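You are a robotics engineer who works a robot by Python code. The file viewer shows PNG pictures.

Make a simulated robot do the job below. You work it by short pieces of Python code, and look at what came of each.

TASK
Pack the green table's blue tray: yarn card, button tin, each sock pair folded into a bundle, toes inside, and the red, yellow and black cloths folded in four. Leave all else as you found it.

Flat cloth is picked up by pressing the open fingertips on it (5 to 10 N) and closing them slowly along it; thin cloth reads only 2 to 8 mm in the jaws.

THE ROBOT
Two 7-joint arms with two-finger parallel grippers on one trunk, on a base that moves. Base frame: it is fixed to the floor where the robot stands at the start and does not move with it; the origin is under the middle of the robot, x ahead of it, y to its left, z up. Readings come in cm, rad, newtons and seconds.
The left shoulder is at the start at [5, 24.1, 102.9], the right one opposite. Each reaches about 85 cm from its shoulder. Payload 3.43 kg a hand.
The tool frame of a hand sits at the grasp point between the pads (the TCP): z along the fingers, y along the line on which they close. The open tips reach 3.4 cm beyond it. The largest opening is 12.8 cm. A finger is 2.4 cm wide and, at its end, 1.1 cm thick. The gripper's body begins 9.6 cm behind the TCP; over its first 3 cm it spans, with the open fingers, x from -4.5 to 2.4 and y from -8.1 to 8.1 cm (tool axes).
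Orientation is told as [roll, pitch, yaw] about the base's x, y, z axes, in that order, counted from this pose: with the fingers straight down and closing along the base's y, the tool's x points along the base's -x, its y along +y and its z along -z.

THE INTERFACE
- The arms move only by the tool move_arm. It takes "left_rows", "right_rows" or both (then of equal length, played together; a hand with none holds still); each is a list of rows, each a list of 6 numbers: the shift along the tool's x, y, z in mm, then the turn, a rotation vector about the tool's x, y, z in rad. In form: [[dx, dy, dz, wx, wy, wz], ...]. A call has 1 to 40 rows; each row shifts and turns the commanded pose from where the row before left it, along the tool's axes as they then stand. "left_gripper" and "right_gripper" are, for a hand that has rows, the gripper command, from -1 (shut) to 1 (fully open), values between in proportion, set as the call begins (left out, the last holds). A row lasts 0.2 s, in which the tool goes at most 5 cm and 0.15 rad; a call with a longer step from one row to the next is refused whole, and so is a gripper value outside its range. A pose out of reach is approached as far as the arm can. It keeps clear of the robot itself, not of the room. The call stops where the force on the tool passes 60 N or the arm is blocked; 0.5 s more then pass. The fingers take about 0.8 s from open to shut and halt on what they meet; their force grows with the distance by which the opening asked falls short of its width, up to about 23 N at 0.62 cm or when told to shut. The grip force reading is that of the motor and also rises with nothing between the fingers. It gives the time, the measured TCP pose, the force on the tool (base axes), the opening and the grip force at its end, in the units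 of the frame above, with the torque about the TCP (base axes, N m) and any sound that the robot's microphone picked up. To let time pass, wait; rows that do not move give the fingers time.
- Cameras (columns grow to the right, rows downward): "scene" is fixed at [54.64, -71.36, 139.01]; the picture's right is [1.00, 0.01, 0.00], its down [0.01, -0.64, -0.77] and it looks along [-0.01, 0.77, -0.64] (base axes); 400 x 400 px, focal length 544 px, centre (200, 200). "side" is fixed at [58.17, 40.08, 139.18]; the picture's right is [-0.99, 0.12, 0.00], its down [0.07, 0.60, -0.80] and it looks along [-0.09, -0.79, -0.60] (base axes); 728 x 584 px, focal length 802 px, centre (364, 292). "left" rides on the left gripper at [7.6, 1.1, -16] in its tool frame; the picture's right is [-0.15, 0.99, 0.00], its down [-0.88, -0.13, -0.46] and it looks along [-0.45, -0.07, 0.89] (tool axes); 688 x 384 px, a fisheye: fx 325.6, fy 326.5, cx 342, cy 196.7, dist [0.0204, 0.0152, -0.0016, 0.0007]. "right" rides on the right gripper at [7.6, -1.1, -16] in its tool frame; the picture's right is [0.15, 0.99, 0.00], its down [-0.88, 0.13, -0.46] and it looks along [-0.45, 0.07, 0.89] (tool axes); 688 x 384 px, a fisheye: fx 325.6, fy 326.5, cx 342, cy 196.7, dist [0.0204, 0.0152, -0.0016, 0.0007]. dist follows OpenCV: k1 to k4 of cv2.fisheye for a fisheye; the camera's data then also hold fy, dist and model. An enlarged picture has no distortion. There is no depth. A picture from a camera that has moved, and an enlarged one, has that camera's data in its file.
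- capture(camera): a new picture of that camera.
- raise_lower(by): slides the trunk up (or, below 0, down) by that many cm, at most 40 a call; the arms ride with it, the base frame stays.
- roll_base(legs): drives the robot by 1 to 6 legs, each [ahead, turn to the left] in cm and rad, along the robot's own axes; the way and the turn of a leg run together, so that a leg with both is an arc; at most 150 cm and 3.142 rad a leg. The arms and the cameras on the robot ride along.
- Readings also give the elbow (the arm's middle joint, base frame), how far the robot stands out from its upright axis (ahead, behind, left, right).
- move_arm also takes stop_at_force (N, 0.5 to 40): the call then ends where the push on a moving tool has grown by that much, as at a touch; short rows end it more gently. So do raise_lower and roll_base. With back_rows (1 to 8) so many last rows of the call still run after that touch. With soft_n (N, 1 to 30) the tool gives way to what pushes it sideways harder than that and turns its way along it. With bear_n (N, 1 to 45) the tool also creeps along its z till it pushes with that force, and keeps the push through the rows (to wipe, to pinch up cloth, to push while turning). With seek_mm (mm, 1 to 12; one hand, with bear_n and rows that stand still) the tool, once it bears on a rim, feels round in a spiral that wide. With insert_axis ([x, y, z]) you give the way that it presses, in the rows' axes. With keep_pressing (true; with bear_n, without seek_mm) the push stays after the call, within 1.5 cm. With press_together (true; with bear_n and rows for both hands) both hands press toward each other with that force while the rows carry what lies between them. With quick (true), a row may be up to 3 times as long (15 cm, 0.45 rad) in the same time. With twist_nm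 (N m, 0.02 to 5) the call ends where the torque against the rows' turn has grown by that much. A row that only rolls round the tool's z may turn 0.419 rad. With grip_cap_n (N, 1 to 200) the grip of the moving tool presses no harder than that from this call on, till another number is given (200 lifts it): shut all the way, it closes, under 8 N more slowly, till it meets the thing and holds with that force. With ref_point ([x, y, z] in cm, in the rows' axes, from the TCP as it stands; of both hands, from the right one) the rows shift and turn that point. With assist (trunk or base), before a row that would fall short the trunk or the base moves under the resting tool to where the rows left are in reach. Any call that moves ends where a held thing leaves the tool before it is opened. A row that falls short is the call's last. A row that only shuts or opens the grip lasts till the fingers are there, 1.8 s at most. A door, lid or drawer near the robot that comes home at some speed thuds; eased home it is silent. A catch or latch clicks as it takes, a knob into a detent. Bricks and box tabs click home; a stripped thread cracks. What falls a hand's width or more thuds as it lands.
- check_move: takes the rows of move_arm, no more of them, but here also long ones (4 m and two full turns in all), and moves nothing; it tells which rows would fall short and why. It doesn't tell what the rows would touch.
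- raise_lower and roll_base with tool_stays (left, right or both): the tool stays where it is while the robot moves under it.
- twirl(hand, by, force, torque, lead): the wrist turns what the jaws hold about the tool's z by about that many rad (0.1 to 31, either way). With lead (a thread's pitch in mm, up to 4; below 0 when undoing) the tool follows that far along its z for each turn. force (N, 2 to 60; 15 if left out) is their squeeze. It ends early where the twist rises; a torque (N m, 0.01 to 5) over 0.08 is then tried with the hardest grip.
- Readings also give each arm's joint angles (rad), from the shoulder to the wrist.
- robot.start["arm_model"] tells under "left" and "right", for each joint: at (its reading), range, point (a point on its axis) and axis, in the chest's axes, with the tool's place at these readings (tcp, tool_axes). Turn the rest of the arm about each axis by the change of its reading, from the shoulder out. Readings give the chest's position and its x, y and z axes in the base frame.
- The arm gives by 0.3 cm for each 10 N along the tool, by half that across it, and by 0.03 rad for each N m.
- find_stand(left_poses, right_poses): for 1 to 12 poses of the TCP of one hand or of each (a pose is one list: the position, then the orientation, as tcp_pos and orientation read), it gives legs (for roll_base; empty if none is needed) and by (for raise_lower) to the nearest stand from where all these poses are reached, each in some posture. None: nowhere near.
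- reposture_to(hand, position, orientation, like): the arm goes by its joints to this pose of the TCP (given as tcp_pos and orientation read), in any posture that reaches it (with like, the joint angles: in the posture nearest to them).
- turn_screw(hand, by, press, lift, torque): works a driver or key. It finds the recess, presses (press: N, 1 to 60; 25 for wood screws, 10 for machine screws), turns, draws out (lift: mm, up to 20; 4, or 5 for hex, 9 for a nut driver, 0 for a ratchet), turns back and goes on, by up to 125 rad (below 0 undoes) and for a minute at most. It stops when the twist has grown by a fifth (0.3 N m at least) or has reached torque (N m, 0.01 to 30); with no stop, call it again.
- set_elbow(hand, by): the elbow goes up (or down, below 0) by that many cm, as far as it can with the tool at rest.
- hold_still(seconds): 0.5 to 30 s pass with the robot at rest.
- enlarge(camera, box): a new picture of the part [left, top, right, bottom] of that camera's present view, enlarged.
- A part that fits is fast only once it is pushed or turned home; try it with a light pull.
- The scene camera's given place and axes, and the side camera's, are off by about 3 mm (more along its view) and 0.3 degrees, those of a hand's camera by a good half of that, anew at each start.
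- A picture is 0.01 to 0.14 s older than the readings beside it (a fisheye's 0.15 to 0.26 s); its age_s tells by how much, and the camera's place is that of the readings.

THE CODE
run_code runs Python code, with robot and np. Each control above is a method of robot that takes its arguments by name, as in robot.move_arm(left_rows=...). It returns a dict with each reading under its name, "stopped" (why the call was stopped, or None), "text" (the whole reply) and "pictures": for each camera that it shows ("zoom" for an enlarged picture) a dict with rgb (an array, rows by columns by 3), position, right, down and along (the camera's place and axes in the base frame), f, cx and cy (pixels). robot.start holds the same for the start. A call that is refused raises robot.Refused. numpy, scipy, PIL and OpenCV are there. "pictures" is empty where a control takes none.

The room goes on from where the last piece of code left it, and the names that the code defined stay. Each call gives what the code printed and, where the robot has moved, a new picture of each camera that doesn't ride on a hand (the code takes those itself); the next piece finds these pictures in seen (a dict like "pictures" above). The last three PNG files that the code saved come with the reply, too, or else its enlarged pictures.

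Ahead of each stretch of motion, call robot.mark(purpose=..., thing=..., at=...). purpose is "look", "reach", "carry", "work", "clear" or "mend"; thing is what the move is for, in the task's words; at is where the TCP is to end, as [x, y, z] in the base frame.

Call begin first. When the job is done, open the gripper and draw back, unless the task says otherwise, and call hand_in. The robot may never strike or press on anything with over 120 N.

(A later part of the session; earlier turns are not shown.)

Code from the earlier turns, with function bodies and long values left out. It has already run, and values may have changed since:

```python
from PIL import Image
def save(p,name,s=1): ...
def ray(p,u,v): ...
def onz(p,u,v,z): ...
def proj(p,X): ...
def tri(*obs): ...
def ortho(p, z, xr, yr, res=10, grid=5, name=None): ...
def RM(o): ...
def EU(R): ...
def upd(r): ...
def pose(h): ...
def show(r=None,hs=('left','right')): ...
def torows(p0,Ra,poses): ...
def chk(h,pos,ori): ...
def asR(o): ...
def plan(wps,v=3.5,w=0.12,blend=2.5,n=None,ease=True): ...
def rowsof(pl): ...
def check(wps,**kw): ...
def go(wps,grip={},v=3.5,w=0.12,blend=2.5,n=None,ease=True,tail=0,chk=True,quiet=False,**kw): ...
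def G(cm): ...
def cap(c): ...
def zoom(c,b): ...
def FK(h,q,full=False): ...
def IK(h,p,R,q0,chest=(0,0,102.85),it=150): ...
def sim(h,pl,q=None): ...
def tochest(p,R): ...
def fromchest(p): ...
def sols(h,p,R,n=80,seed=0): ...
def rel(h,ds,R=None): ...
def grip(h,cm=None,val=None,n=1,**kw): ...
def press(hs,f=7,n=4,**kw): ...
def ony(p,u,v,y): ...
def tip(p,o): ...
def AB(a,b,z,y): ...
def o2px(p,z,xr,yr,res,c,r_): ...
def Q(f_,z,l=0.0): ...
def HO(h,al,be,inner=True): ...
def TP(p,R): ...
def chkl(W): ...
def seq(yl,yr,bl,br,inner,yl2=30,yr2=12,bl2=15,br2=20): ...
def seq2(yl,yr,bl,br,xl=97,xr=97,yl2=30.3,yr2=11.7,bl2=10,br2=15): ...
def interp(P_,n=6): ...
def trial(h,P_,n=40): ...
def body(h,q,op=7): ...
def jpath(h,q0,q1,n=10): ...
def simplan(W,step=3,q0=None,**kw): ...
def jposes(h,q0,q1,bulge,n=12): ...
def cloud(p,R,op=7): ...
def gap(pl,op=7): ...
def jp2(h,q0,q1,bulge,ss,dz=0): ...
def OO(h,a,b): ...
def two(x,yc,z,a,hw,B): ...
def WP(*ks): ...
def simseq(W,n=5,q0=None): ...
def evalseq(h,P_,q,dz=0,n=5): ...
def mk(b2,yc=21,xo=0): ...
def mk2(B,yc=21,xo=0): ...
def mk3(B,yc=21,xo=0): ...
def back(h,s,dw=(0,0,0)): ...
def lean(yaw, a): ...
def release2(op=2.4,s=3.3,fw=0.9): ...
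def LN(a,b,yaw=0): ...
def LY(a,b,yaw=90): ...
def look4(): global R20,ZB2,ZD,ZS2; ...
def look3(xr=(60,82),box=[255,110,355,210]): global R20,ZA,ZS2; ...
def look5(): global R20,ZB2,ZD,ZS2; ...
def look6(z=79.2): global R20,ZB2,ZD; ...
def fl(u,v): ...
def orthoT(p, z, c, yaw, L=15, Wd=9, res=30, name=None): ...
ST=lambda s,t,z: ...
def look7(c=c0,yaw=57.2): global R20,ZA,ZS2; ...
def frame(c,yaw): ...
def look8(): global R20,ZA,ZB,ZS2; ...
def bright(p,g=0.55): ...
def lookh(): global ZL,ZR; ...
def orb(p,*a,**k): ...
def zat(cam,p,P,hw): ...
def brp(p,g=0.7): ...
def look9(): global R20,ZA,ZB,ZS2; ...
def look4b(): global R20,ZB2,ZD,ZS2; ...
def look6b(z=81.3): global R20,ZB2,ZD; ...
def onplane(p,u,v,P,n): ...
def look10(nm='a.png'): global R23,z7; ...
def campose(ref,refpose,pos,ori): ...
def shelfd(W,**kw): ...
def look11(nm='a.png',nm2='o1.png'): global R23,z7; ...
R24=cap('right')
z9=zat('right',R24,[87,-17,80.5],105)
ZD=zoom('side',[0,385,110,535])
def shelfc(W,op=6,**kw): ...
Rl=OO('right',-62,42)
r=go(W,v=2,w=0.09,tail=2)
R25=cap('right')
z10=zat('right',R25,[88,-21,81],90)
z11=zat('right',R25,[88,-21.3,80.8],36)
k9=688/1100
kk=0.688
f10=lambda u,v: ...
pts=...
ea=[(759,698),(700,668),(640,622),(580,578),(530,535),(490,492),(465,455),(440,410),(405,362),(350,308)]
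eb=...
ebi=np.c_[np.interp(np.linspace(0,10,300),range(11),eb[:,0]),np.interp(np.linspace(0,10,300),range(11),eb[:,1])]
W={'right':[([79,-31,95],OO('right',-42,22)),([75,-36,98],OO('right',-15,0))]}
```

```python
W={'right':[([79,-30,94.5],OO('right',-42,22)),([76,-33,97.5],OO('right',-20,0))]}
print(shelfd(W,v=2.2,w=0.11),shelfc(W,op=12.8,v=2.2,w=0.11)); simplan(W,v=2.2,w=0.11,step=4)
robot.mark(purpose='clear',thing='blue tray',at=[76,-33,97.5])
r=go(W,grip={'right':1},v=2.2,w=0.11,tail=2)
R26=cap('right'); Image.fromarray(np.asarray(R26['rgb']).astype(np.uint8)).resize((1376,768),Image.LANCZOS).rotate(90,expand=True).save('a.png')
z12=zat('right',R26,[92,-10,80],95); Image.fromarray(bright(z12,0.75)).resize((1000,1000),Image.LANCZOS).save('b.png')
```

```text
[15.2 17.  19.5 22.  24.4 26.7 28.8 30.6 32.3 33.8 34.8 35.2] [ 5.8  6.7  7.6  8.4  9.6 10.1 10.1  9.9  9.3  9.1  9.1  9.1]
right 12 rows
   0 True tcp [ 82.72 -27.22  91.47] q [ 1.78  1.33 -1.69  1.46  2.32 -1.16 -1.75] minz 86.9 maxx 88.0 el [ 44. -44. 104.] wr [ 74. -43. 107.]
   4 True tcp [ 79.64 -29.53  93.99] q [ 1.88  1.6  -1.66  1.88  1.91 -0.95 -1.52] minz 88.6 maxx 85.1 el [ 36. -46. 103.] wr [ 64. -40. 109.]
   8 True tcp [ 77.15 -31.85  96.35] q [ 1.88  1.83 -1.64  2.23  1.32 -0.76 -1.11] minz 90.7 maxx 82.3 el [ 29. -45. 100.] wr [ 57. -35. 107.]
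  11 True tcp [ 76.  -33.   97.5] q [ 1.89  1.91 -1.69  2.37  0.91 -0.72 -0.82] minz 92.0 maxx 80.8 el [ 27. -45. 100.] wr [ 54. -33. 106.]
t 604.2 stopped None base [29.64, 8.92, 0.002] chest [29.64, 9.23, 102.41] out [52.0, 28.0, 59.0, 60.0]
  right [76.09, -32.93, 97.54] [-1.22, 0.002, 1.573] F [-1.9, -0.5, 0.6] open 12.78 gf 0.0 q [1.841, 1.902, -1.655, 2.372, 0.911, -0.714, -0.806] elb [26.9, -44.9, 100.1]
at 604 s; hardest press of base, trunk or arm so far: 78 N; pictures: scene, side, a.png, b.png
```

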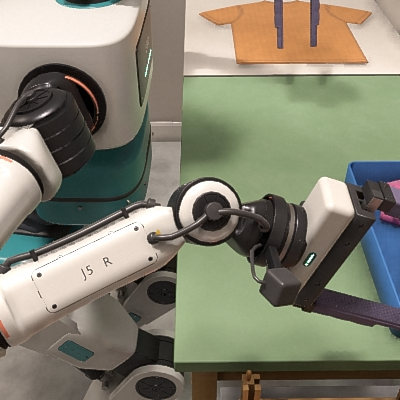

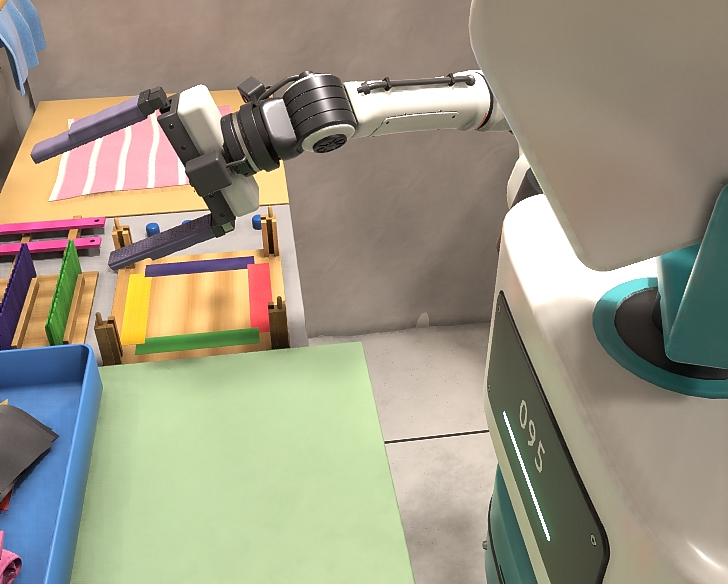

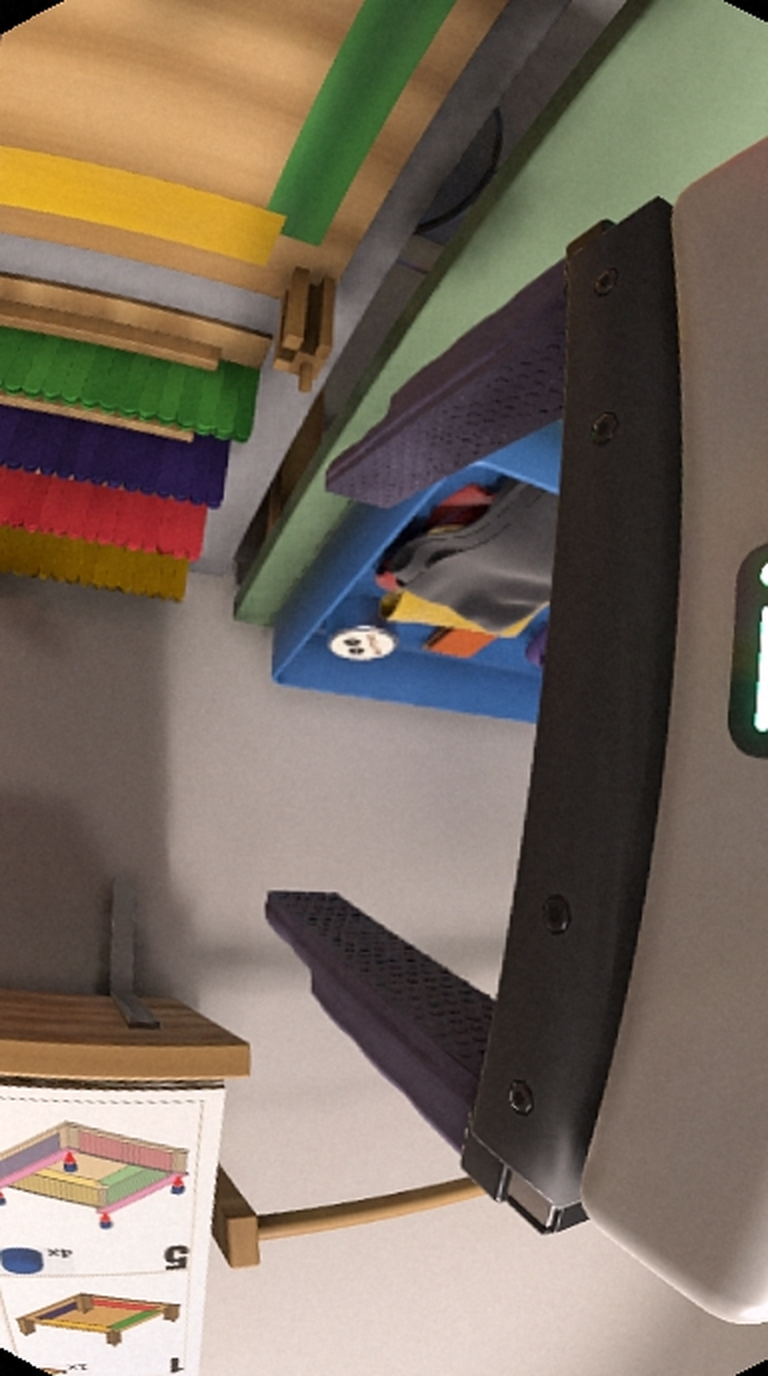

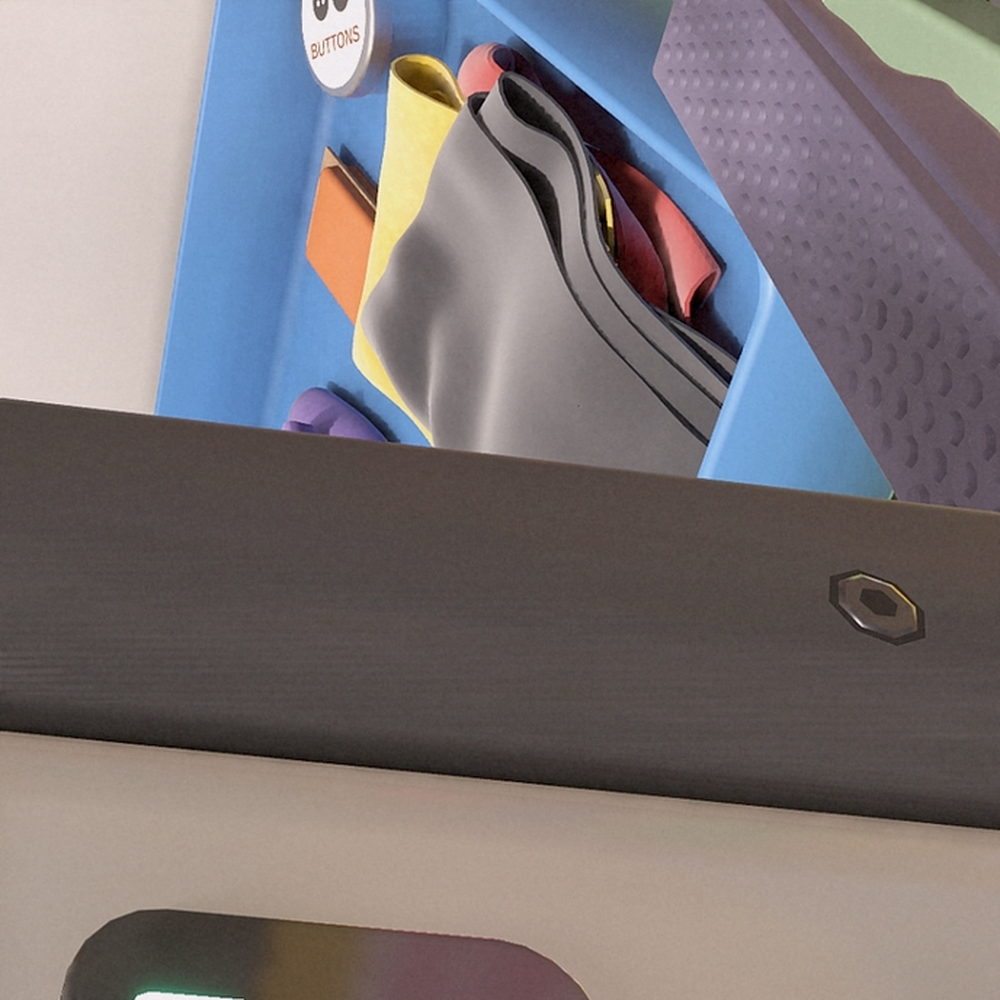

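```python
from PIL import Image
for cam in ("scene","side"):
    r = robot.capture(camera=cam)
    p = r["pictures"][cam]
    im = Image.fromarray(p["rgb"])
    if cam=="scene":
        im = im.resize((800,800), Image.LANCZOS)
    im.save(f"final_{cam}.png")
r = robot.capture(camera="right")
Image.fromarray(r["pictures"]["right"]["rgb"]).save("final_right.png")
print(r["text"][:1200])
```

```text
taken
at 604 s; hardest press of base, trunk or arm so far: 78 N; pictures: final_scene.png, final_side.png, final_right.png
```

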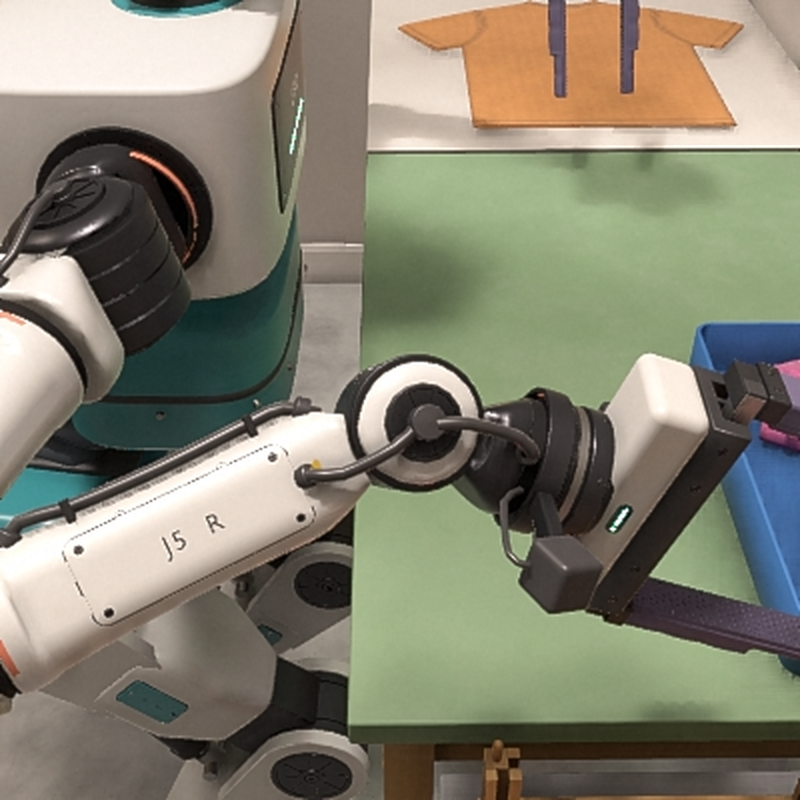

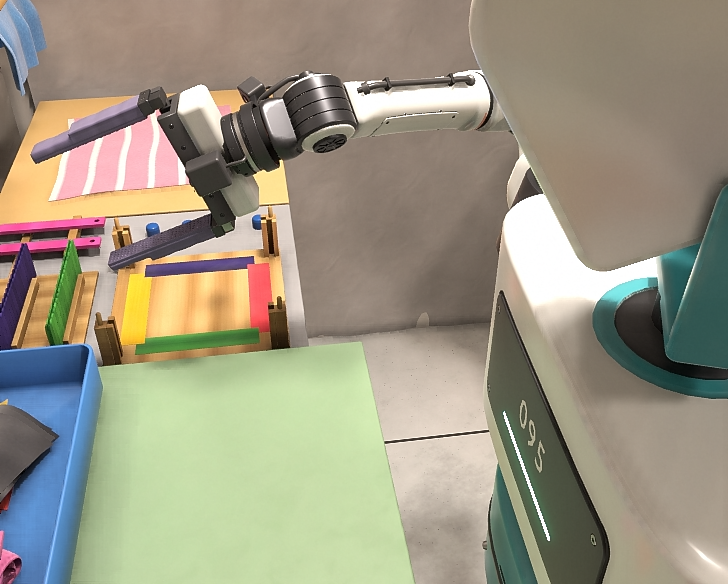

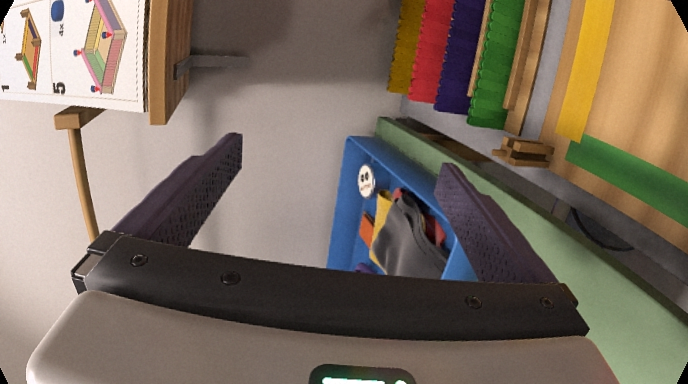

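Request:
hand_in()

```text
Handed in.
```

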